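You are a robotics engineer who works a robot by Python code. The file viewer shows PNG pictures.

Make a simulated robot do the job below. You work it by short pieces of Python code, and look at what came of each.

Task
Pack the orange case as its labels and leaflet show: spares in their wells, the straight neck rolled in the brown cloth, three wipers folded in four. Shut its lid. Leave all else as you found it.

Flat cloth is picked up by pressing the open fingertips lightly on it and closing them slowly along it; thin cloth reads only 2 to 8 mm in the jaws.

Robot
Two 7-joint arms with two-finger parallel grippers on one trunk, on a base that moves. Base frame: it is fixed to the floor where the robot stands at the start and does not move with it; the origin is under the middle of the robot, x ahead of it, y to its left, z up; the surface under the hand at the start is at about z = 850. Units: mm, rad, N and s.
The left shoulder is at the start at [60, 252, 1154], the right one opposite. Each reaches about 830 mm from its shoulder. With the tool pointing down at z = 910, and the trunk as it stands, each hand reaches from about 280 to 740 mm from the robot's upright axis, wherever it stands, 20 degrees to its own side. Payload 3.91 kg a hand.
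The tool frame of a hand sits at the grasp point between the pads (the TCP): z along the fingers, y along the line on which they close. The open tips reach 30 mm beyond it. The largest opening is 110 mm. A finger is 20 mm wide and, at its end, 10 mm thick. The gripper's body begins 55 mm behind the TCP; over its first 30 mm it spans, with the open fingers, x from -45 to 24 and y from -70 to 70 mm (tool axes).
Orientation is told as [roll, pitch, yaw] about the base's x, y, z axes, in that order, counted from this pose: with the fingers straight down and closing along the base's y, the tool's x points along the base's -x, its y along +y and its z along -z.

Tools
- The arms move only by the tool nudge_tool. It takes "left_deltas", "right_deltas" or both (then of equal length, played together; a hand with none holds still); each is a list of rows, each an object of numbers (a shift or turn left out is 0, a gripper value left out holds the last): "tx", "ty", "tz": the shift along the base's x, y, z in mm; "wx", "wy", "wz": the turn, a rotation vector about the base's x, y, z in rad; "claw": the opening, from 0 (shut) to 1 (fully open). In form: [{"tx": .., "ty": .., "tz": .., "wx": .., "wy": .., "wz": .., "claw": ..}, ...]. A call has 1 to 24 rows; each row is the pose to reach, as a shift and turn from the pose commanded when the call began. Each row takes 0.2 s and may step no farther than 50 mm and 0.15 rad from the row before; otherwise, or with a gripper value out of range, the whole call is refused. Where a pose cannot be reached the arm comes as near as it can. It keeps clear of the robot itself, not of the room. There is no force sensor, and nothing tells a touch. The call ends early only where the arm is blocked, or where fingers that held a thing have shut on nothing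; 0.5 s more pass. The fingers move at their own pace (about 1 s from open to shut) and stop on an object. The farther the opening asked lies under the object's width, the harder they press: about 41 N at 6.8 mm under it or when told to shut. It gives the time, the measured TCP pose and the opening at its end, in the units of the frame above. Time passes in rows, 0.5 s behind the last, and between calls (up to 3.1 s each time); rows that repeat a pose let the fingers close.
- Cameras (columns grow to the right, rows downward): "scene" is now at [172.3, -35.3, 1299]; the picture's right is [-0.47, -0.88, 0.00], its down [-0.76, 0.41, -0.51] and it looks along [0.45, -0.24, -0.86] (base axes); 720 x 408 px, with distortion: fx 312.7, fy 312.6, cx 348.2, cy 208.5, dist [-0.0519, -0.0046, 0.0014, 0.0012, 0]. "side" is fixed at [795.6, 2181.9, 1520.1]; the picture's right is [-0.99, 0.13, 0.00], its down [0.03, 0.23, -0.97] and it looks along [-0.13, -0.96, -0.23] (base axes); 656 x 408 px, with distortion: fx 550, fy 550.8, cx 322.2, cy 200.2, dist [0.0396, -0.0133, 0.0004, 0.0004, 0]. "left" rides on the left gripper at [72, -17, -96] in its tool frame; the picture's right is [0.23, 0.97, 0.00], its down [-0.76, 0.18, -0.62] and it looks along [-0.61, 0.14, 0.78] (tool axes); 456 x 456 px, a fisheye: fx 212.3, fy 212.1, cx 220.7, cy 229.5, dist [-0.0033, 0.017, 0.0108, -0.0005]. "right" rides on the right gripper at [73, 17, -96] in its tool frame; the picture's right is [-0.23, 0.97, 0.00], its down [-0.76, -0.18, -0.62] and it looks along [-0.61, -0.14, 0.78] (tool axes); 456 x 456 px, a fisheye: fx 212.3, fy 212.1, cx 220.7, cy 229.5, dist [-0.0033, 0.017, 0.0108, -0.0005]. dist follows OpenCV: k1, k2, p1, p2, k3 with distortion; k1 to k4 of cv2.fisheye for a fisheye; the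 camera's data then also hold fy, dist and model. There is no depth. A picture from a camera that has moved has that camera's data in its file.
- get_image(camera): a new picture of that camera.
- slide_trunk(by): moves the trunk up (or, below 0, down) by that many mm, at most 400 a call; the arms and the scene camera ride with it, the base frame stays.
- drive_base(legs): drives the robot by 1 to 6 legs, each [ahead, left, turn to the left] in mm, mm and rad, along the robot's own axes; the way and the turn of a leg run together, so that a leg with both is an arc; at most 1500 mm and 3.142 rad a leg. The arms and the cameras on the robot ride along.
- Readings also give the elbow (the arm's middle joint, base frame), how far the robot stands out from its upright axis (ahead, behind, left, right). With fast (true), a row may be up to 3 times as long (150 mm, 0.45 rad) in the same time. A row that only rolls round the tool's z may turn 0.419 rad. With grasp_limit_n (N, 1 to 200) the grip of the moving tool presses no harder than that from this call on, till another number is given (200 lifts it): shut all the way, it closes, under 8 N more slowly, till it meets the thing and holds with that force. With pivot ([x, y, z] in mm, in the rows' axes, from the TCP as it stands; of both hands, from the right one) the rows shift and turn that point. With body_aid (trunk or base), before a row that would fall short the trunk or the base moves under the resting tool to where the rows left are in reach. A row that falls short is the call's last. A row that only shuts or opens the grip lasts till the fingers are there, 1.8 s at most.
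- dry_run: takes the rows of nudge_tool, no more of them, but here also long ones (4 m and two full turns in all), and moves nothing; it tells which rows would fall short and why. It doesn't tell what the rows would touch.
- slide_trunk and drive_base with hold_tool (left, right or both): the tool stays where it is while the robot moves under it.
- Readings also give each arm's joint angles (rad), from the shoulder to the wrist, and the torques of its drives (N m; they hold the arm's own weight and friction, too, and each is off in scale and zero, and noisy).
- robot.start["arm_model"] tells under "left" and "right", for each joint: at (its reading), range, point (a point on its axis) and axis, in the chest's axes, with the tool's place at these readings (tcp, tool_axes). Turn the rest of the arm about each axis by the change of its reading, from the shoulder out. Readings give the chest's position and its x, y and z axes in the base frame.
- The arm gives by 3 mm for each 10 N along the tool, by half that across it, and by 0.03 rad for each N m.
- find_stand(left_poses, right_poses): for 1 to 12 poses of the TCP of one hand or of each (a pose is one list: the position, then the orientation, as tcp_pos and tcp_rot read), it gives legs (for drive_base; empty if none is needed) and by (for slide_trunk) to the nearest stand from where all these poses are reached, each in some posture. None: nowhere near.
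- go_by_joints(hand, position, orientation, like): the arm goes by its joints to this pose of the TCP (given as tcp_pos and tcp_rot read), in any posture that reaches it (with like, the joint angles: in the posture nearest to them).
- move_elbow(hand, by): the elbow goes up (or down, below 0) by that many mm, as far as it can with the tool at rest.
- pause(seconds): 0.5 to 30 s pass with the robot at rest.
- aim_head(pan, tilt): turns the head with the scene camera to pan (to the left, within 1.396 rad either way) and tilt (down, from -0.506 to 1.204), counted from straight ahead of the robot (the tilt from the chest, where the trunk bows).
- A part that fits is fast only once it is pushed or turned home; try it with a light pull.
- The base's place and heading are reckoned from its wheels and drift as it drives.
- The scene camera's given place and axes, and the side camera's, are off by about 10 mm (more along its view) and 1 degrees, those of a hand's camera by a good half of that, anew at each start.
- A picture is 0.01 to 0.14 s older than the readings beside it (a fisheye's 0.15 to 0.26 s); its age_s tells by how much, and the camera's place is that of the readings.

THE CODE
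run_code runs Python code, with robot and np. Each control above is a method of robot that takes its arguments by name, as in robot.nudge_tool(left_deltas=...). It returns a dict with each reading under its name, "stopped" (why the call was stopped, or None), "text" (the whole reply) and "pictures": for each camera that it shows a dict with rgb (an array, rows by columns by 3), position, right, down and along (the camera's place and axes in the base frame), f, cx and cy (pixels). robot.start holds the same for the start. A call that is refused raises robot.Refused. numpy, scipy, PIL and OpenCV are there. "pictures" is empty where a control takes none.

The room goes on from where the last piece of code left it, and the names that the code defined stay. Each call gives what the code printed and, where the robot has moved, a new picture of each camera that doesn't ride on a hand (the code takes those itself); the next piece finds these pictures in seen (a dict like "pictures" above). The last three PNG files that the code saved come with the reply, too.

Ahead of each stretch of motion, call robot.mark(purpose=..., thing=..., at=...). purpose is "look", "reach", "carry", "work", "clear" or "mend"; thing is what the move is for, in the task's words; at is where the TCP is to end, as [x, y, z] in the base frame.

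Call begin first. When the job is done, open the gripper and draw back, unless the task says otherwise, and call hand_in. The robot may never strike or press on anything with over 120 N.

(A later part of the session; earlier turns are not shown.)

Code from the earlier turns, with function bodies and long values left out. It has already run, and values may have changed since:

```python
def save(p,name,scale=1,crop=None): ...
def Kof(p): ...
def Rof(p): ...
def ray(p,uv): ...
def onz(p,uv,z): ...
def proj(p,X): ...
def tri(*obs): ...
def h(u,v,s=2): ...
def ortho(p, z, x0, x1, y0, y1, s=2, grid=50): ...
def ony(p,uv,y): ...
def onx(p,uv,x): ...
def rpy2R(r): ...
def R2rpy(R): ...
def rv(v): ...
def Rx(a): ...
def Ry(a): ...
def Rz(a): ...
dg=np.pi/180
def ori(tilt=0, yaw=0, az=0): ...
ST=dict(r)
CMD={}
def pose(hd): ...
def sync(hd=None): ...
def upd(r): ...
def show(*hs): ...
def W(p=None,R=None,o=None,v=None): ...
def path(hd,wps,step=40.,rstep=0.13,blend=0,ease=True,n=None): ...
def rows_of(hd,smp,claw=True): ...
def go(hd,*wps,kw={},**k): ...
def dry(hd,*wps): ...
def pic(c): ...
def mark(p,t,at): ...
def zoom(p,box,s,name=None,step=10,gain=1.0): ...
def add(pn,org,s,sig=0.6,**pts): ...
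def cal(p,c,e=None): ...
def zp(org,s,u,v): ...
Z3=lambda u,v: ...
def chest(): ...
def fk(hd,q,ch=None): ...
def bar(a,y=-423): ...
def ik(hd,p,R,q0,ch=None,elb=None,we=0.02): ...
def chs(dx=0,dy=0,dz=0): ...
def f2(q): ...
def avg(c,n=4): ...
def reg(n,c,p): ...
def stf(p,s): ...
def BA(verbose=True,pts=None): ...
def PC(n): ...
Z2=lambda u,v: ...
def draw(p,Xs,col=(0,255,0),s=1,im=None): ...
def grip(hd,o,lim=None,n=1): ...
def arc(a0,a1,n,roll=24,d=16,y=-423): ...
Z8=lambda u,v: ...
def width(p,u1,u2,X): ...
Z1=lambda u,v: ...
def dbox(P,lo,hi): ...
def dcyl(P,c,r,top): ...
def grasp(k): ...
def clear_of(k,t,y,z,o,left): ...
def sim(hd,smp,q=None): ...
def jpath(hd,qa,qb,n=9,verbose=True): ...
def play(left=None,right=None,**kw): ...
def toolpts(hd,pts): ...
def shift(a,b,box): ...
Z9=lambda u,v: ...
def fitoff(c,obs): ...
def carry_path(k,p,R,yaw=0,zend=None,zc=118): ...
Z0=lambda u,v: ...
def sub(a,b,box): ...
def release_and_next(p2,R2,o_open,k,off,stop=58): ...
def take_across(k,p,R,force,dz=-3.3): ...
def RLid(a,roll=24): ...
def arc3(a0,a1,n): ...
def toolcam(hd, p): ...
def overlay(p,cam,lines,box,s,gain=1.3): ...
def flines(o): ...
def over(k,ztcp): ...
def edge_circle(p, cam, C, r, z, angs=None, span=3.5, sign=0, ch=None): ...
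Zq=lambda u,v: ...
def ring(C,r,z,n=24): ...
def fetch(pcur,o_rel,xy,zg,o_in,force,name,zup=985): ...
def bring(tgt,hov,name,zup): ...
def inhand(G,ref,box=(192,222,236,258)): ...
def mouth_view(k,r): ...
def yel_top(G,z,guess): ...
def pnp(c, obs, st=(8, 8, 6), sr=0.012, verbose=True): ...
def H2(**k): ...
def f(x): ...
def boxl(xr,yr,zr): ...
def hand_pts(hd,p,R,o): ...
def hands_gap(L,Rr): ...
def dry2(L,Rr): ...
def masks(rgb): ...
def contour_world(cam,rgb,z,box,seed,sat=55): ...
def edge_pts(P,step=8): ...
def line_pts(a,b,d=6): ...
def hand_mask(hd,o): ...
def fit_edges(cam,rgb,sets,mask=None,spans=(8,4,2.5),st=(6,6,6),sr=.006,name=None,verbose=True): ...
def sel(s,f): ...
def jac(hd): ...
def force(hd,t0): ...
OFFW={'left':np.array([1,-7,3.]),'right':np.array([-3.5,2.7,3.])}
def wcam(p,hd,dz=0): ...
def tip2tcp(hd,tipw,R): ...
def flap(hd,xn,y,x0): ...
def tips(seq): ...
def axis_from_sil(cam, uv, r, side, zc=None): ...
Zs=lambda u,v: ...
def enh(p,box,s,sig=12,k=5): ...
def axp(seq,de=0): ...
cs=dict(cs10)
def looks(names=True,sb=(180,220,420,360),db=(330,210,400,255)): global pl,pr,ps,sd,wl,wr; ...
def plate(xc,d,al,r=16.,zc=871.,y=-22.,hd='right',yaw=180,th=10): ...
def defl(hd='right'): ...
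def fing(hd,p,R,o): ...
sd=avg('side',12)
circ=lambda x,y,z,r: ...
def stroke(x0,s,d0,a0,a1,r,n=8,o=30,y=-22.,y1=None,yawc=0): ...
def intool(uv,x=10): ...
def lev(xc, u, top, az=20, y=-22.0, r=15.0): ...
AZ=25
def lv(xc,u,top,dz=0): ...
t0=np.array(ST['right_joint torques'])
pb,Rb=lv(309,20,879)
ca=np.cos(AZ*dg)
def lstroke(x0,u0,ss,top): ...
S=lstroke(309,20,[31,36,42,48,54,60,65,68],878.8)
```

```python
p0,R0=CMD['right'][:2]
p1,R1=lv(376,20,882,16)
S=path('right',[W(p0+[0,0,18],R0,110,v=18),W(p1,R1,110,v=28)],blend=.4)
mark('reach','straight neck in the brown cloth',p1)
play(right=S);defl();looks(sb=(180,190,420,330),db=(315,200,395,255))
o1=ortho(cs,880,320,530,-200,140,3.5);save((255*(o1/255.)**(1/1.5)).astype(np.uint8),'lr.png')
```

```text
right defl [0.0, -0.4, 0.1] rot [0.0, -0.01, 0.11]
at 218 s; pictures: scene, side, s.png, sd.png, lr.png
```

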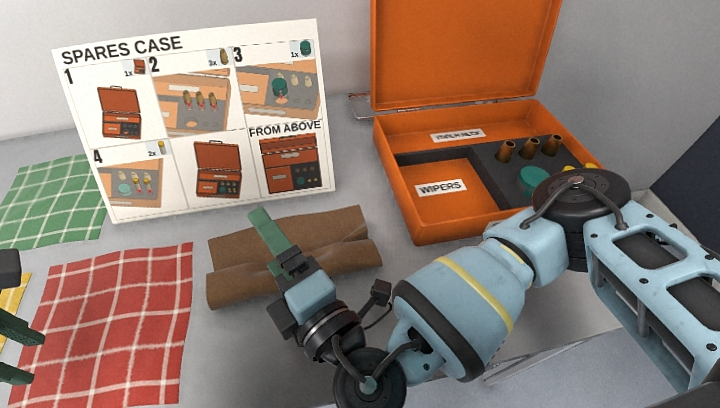

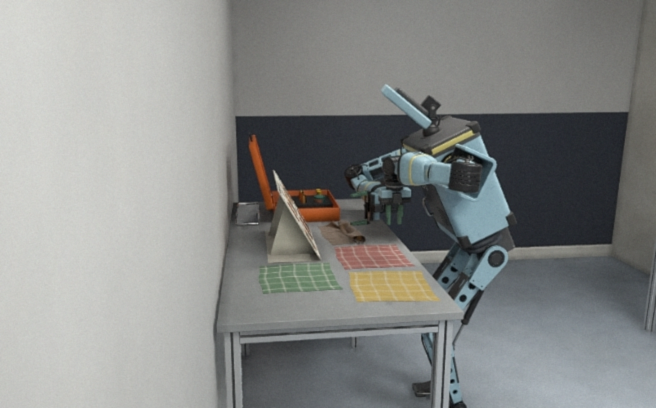

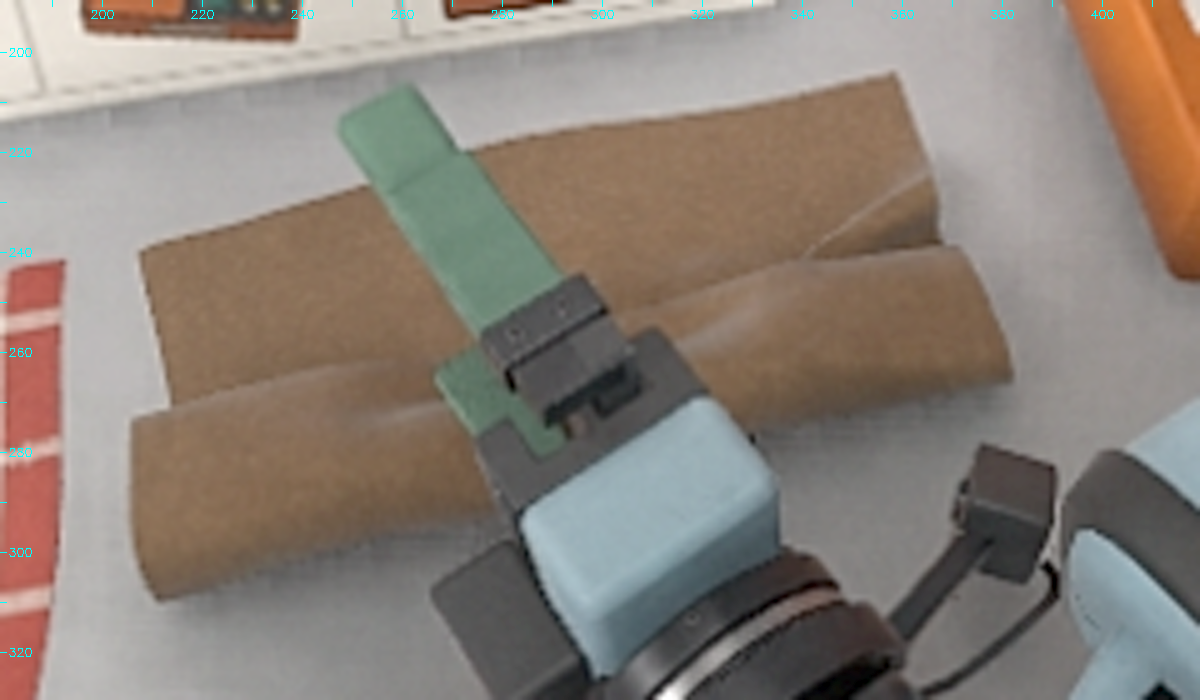

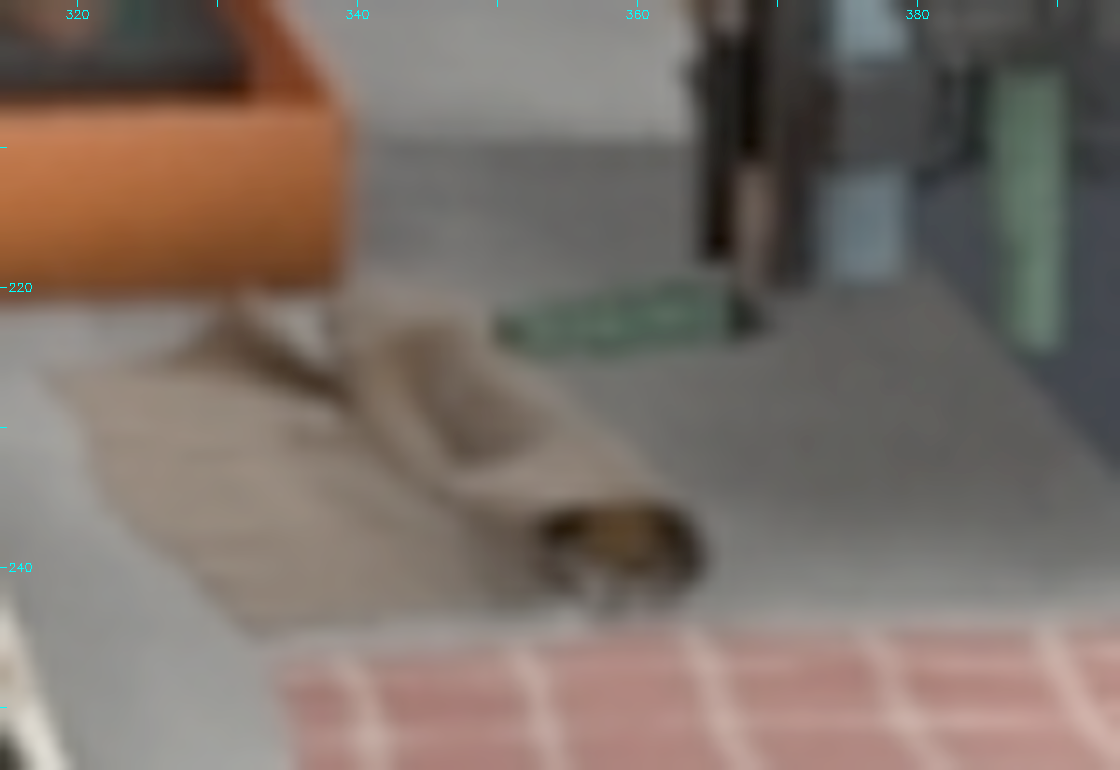

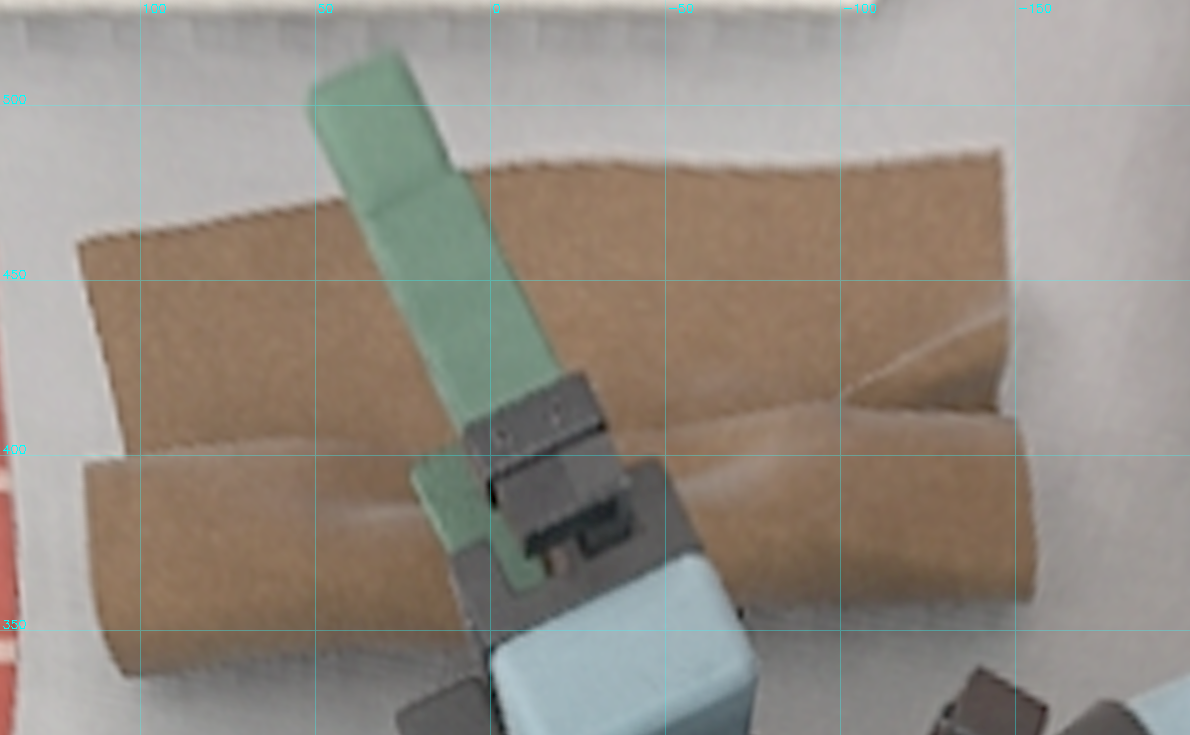

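```python
sc=cal(sd,'side');print('neck left end',ony(sc,(358.6,237.6),88).round(1))
for uv in [(208,240),(250,228),(280,218),(320,212),(358,204)]: print(onz(cs,uv,855.5).round())
def lv2(c,u,top,yaw):
    # c: point of the roll's axis under the contact; the roll's forward normal is turned by yaw
    R=Rz(AZ*dg)@ori(90,90,0);z=R[:,2];a=(AZ-yaw)*dg;r=15
    def st(u0,hh):
        e=max(0,(u-u0)*np.cos(a)-10*abs(np.sin(a)))
        return max(0,np.sqrt(max(r*r-e*e,0))-(r-hh))
    return np.array([c[0],c[1],0])-OFFW['right']*[1,1,0]+[0,0,top+65+st(2,4)+st(-42,1)]-z*u,R
def lstroke2(c0,u0,ss,top,yaw):
    f=np.array([np.cos(yaw*dg),np.sin(yaw*dg),0]);p0,R=lv2(c0,u0,top,yaw);S=[]
    for s in ss:
        p=p0+2*s*f;p[2]=lv2(c0,u0-s/np.cos((AZ-yaw)*dg),top,yaw)[0][2];S.append((p,R,110))
    return S
t0=np.array(ST['right_joint torques'])
S0=lstroke2((372,4),20,[0],878.5,4)
pb,Rb,_=S0[0]
S=path('right',[W(pb+[0,0,7],Rb,110,v=13),W(pb,Rb,110,v=7)],ease=False)
mark('work','roll the straight neck in the brown cloth',pb)
play(right=S);defl();print(force('right',t0))
```

```text
neck left end [366.4  88.  868.3]
[478. 127. 856.]
[490.  53. 856.]
[502.  -2. 856.]
[501. -76. 856.]
[ 506. -150.  856.]
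right defl [-0.3, 0.1, 3.3] rot [0.07, -0.42, 0.11]
([1.1, 0.4, 7.3], 7.3, [-3.01, 1.22, -3.48, -0.97, 1.54, 0.32, 0.03])
at 219 s; pictures: scene, side
```

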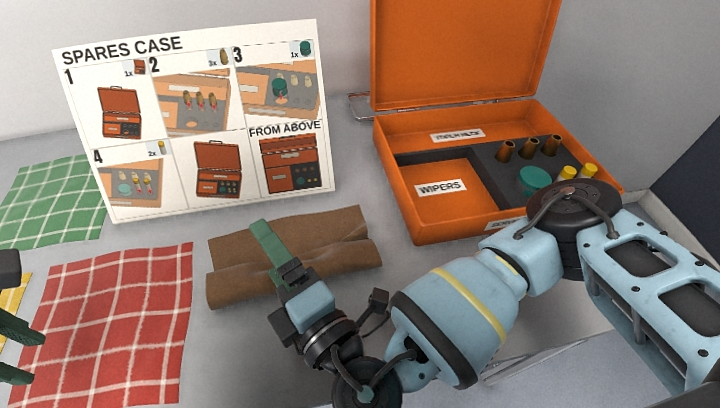

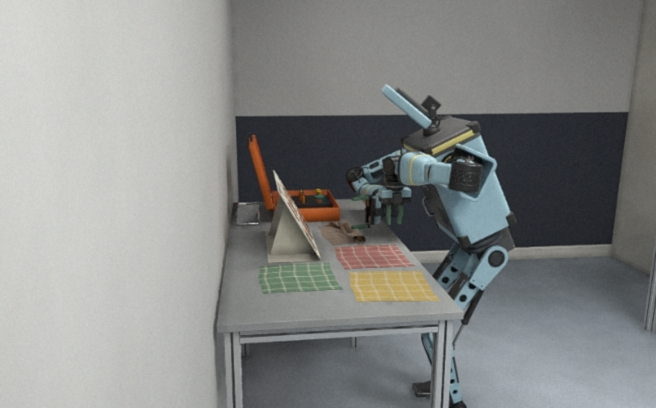

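```python
S=lstroke2((372,4),20,[2,5,9,13,18,23,28,32,34],877.3,4)
mark('work','roll the straight neck in the brown cloth',S[-1][0])
play(right=S);defl();print(force('right',t0));looks(sb=(180,180,420,320),db=(310,200,390,255))
```

```text
right defl [-1.5, 0.2, 2.1] rot [0.18, -0.12, 0.11]
([-5.0, -0.8, 4.3], 4.1, [-0.19, 1.47, -1.2, -1.99, 1.0, -0.05, -0.03])
at 221 s; pictures: scene, side, lr.png, s.png, sd.png
```

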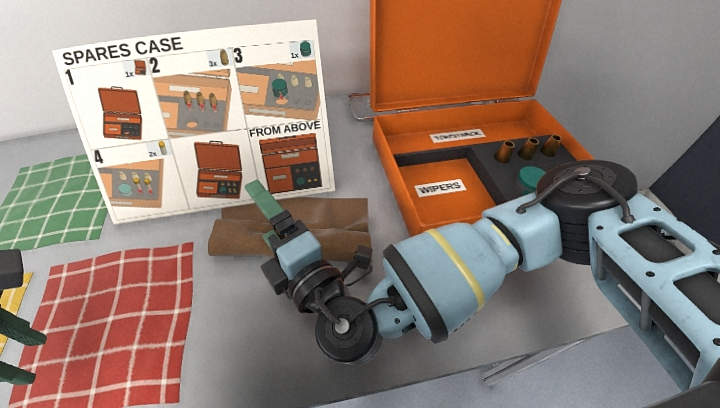

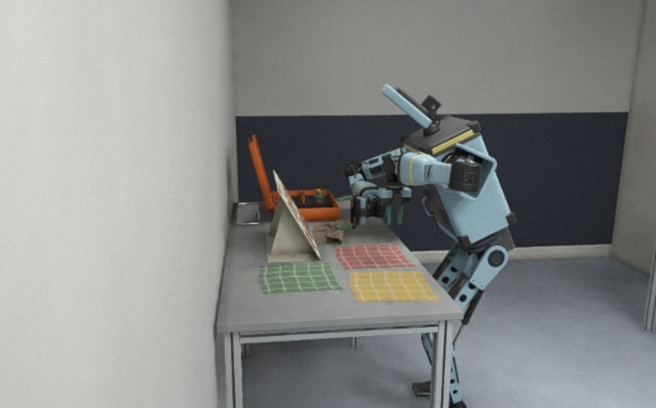

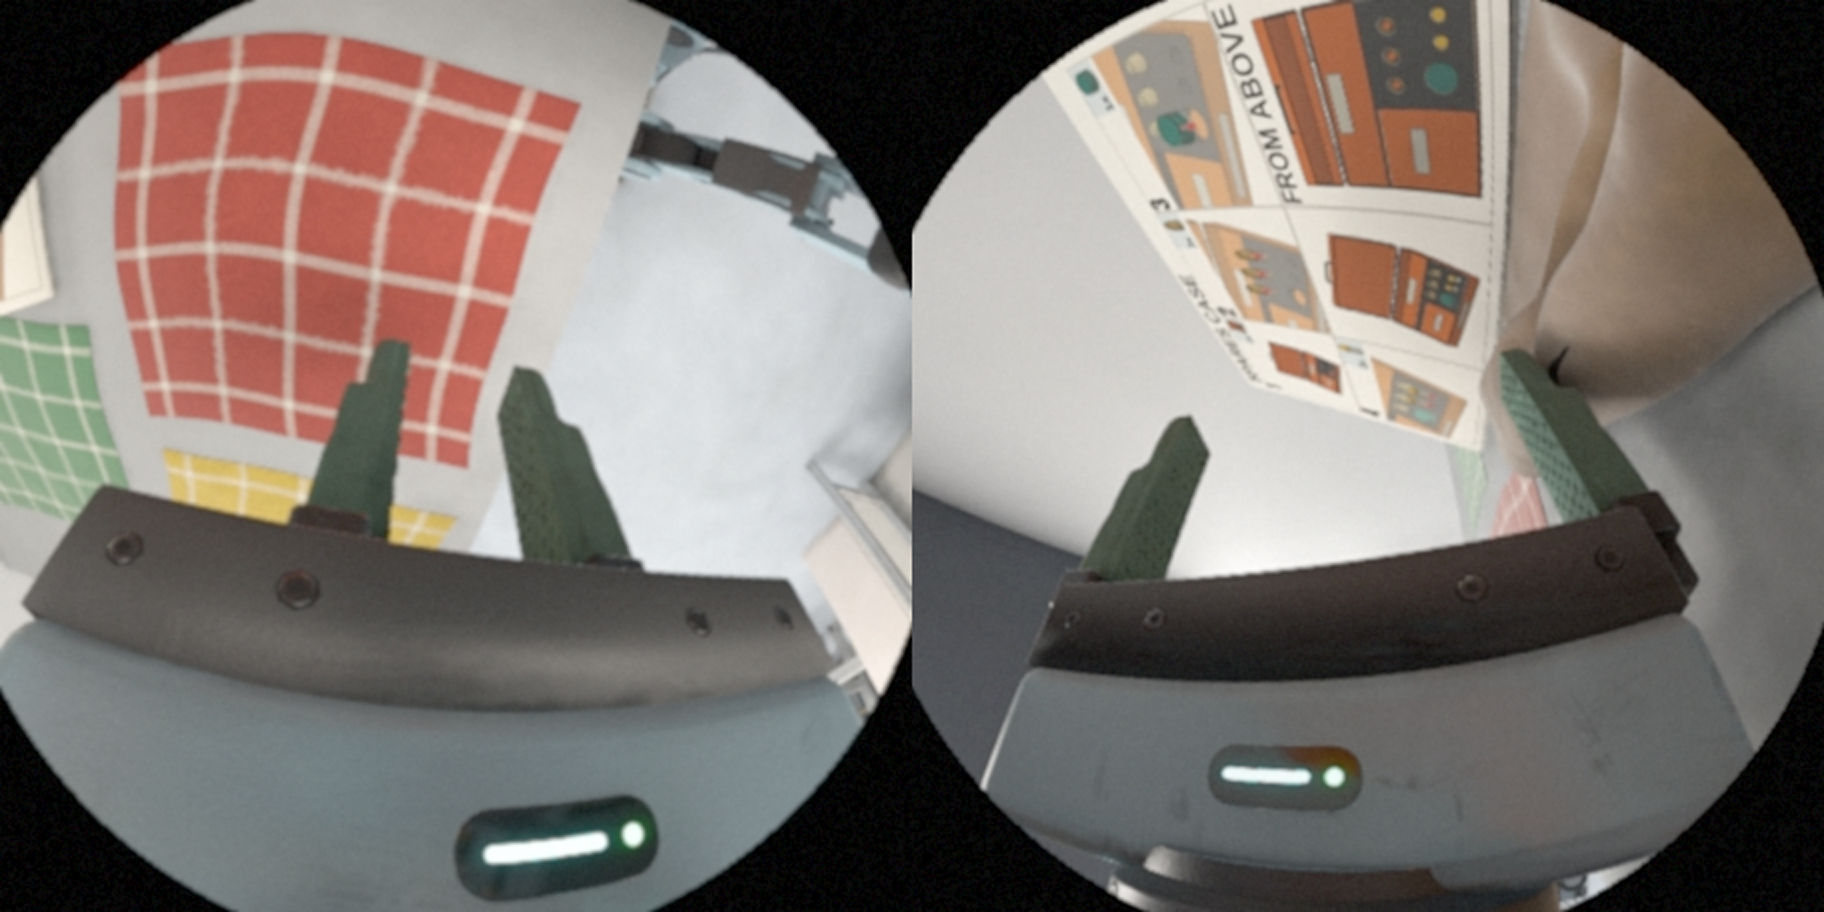

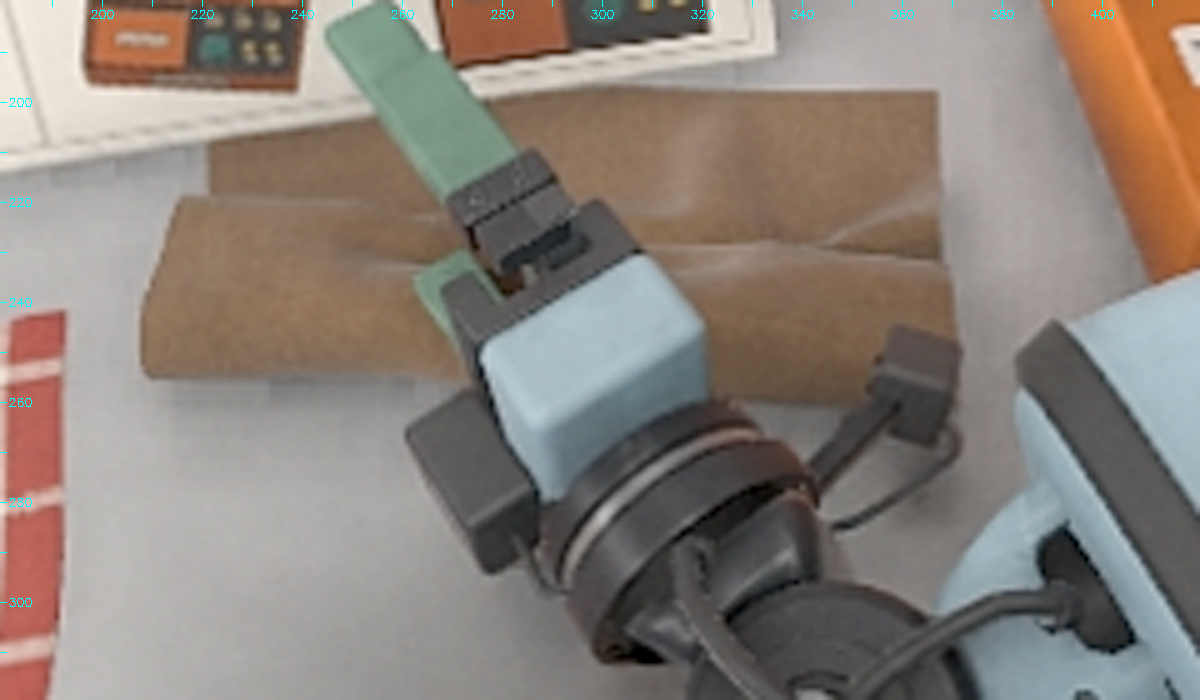

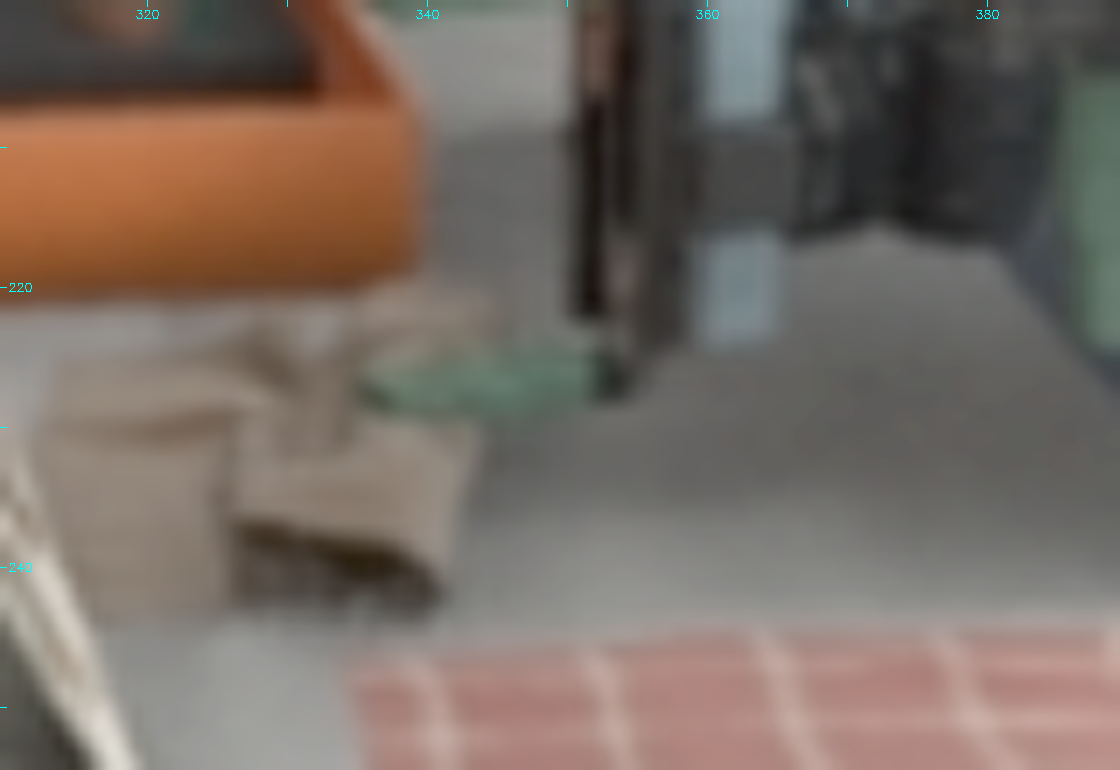

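```python
for uv in [(210,255),(240,255),(270,256),(320,259),(350,260)]: print('back',onz(cs,uv,866).round(),axis_from_sil(cs,uv,16.5,1).round())
for uv in [(216,219),(260,221),(330,228),(368,232)]: print('front',onz(cs,uv,872).round())
def RG(th,yaw): return Rz(yaw*dg)@Ry(th*dg)@ori(0,90)
p0,R0=CMD['right'][:2]
R1=RG(-27,-11);p1=np.array([436,-25,871])-OFFW['right']-R1[:,2]*(30+50)
S=path('right',[W(p0+[-6,0,22],R0,110,v=22),W(p1,R1,56)],blend=.6)
print(len(S),[int(hand_pts('right',p+OFFW['right'],R,o)[:,2].min()) for p,R,o in S])
def leafgap(P):
    P=P[(P[:,1]>-135)&(P[:,1]<330)]
    return 999 if len(P)==0 else int(((P-[547,0,854.5])@np.array([-np.sin(57*dg),0,np.cos(57*dg)])).min())
print([leafgap(hand_pts('right',p+OFFW['right'],R,o)) for p,R,o in S])
txt=robot.dry_run(right_deltas=rows_of('right',S))['text'];print(txt)
if 'every row' in txt:
    mark('mend','roll the straight neck in the brown cloth',S[-1][0])
    play(right=S);show('right');looks(sb=(180,170,420,310),db=(305,200,385,255))
```

```text
back [439. 117. 866.] [455. 118.]
back [430.  68. 866.] [446.  68.]
back [418.  19. 866.] [434.  19.]
back [397. -61. 866.] [413. -62.]
back [ 386. -109.  866.] [ 401. -109.]
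front [509. 109. 872.]
front [489.  32. 872.]
front [450. -87. 872.]
front [ 430. -150.  872.]
12 [884, 895, 895, 896, 895, 895, 895, 895, 895, 896, 897, 898]
[101, 112, 118, 124, 130, 136, 138, 134, 130, 127, 125, 124]
every row is in reach
right pos [404.0, -19.5, 942.9] rot [-0.466, -0.002, 1.379] open 55.4 elb [319.0, -308.0, 1062.9] 
   q [1.721, 0.164, -1.412, 1.878, 0.859, -1.862, 0.169] tq [14.64, -1.86, 8.74, 2.24, -0.55, -0.06, -0.07] 
   cmd [404.3 -19.6 942.3]
t 223.6 stopped None base [-58.0, -29.7, -0.007] chest [-18.6, -28.8, 1161.7]
at 224 s; pictures: scene, side, lr.png, s.png, sd.png
```

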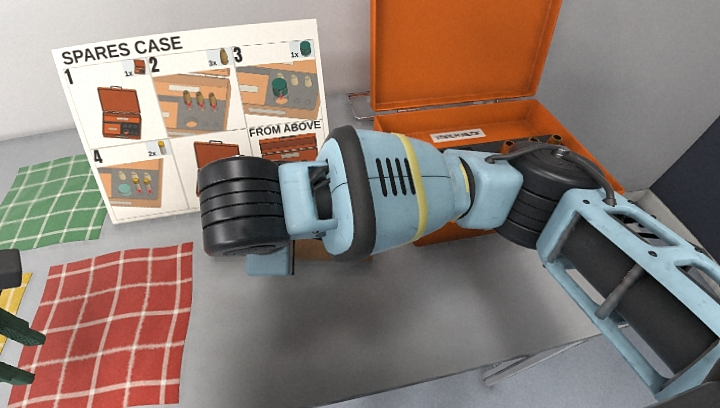

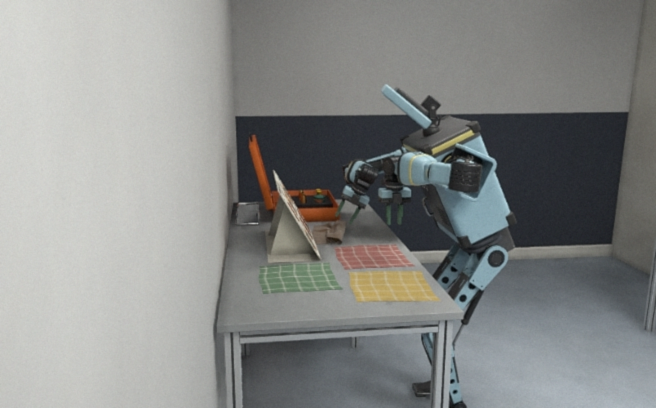

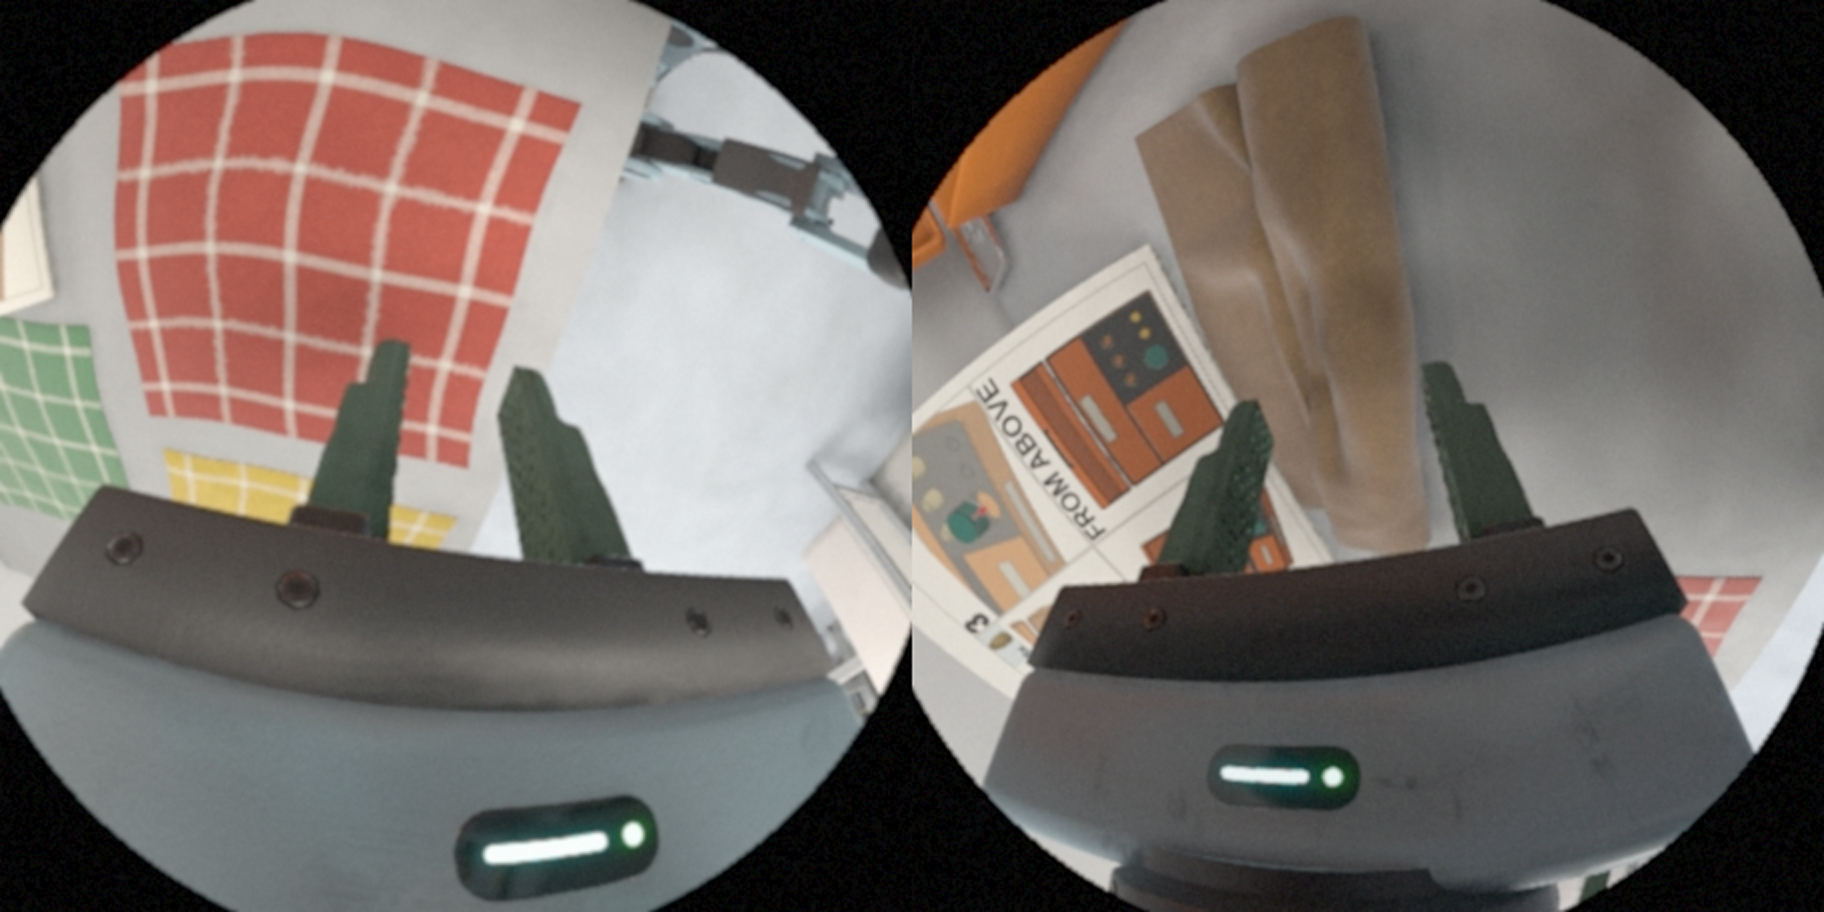

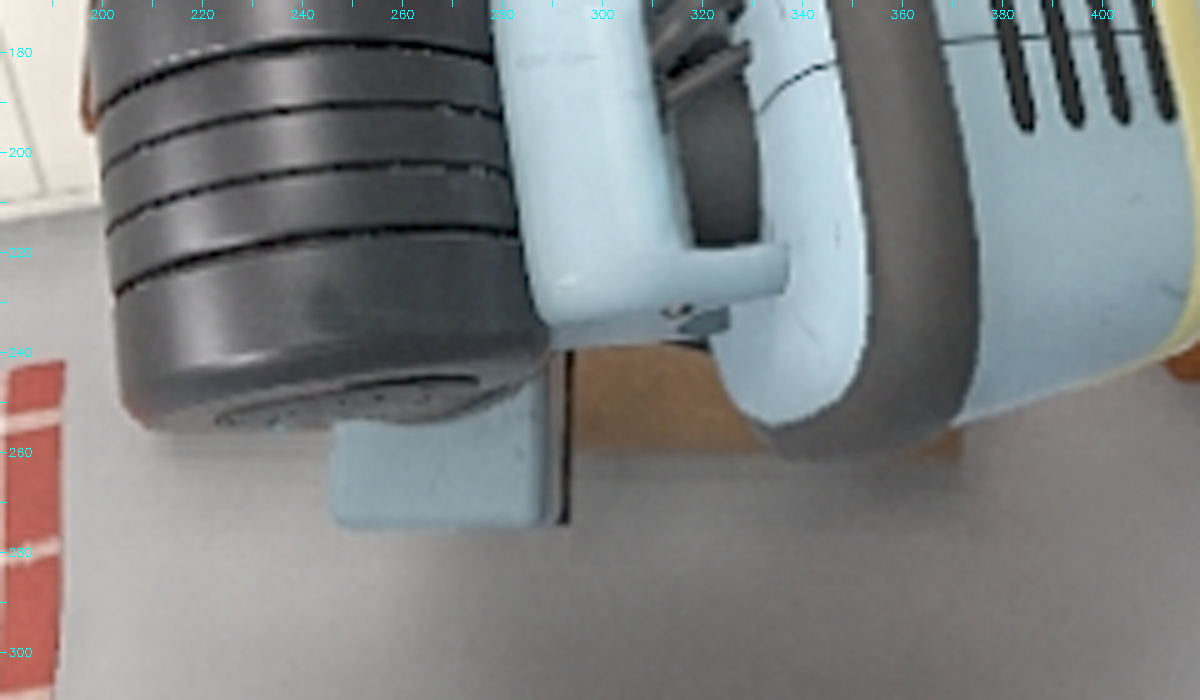

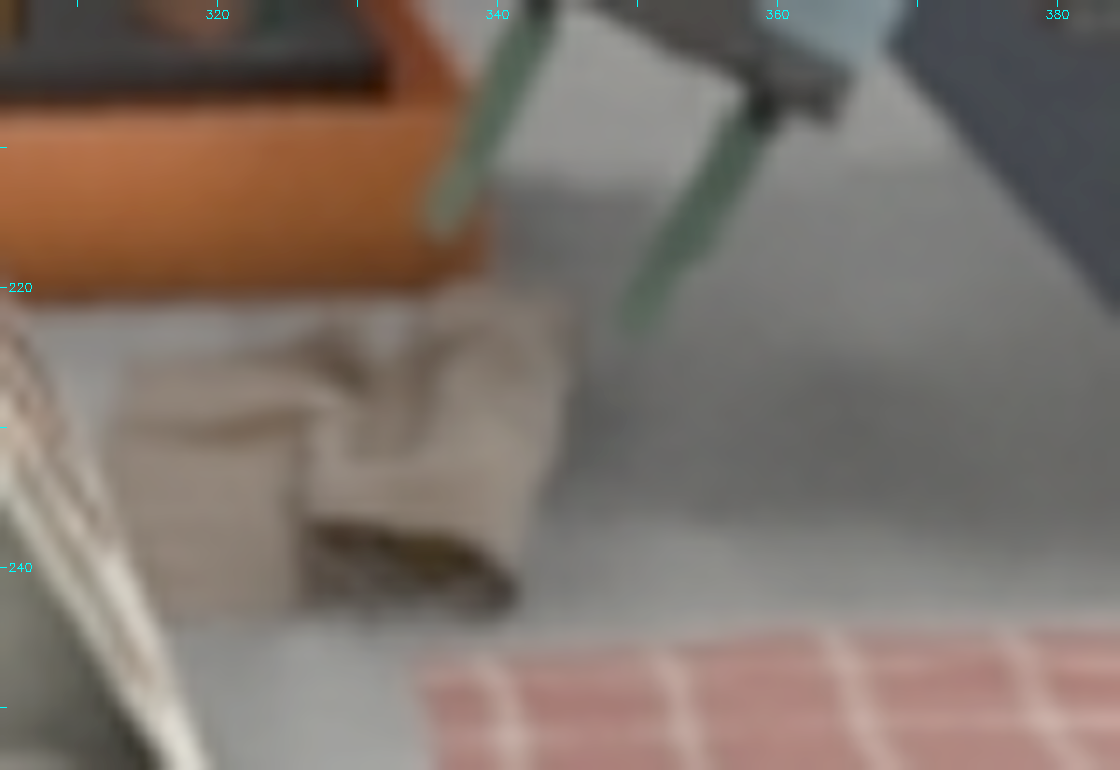

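```python
pr=avg('right',8);wr=wcam(pr,'right')
print('lBR',onz(wr,h(1147-912,245),858).round(1),'rNL?',onz(wr,h(1762-912,577),855).round(1))
o1=ortho(wr,880,360,560,-190,140,3.5);save((255*(o1/255.)**(1/1.4)).astype(np.uint8),'o.png')
zoom(pr,(100,0,290,290),4,'r.png',gain=1.6)
for uv in [(1366,30),(1385,150),(1408,280),(1418,380),(1426,500)]:
    print(onz(wr,h(uv[0]-912,uv[1]),872).round())
for uv in [(1240,70),(1256,180),(1283,280),(1312,400),(1325,490)]:
    print('front',onz(wr,h(uv[0]-912,uv[1]),876).round())
sc=cal(sd,'side');print('neck left end',ony(sc,(335.5,238.7),85).round(1))
```

```text
lBR [ 545.6 -116.9  858. ] rNL? [231.9 148.8 855. ]
[ 373. -137.  872.]
[385. -96. 872.]
[396. -47. 872.]
[408.  -4. 872.]
[428.  69. 872.]
front [ 422. -150.  876.]
front [ 438. -107.  876.]
front [448. -64. 876.]
front [465.  -3. 876.]
front [490.  59. 876.]
neck left end [460.4  85.  866.1]
at 224 s; pictures: o.png, r.png
```

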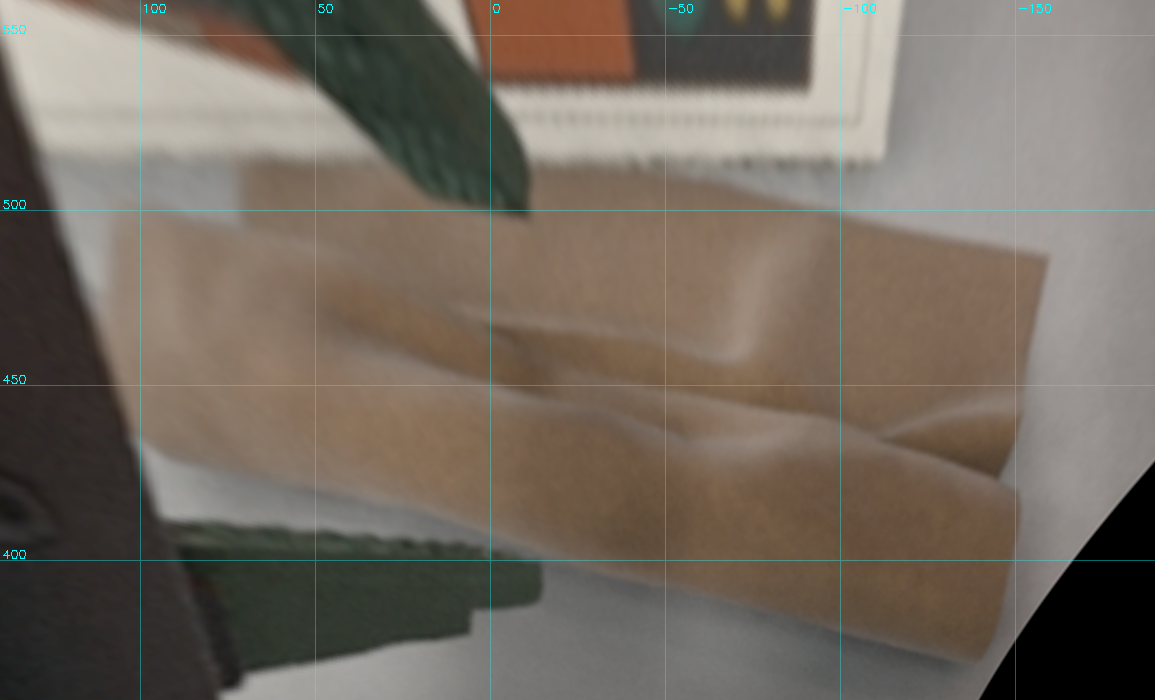

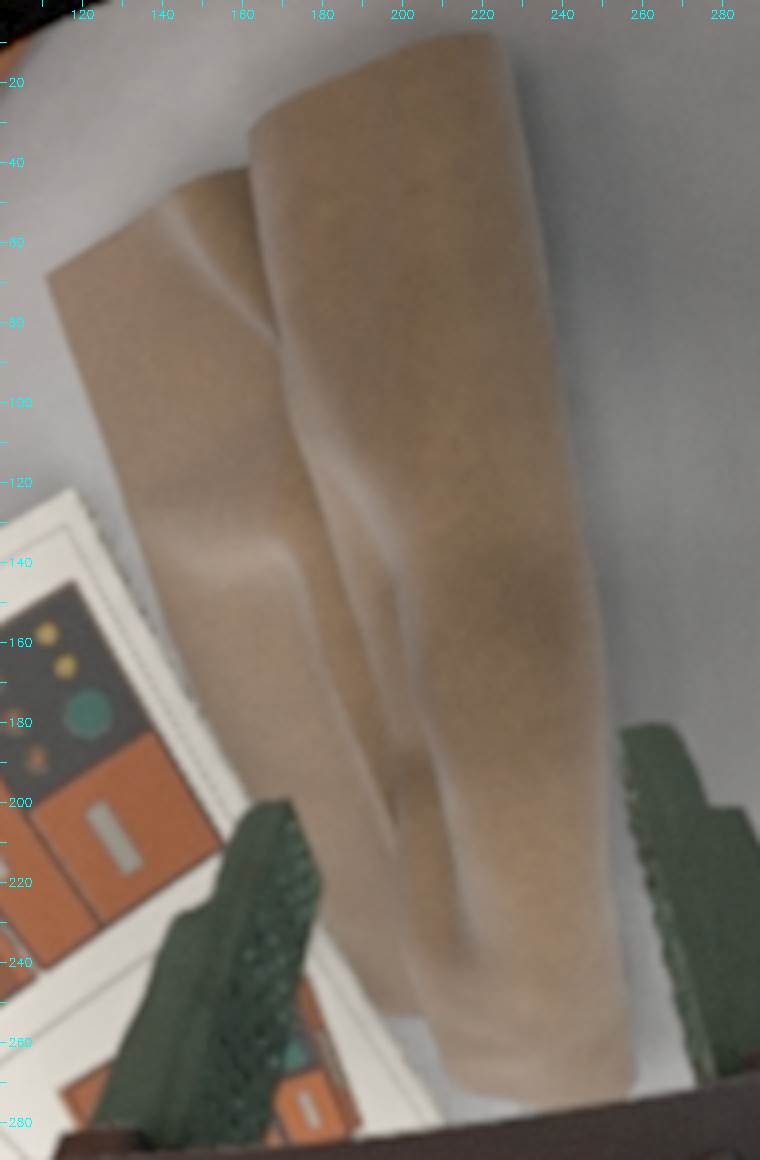

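```python
OFFW['right']=np.array([-4,1.5,3.])
def ng(x,y,z,th,yaw,e,o,hd='right'):
    R=RG(th,yaw);return (np.array([x,y,z])-OFFW[hd]-R[:,2]*(30-e),R,o)
S=[ng(429,-22,870.5,-28,-14,-36,54),ng(428,-22,870.5,-28,-16,-20,52),ng(428,-22,870.5,-28,-16,-9,50),ng(428,-22,870.5,-28,-16,-2.5,50)]
mark('reach','straight neck in the brown cloth',S[-1][0])
t0=np.array(ST['right_joint torques'])
play(right=S);defl();print(force('right',t0),ST['right_opening']);looks(sb=(180,170,420,310),db=(305,200,385,255))
```

```text
right defl [0.5, 0.1, -0.3] rot [-0.04, -0.13, 0.2]
([0.3, 0.2, -0.4], -0.1, [0.15, 0.52, -0.08, 0.44, 0.01, -0.04, -0.04]) 50.3
at 225 s; pictures: scene, side, lr.png, s.png, sd.png
```

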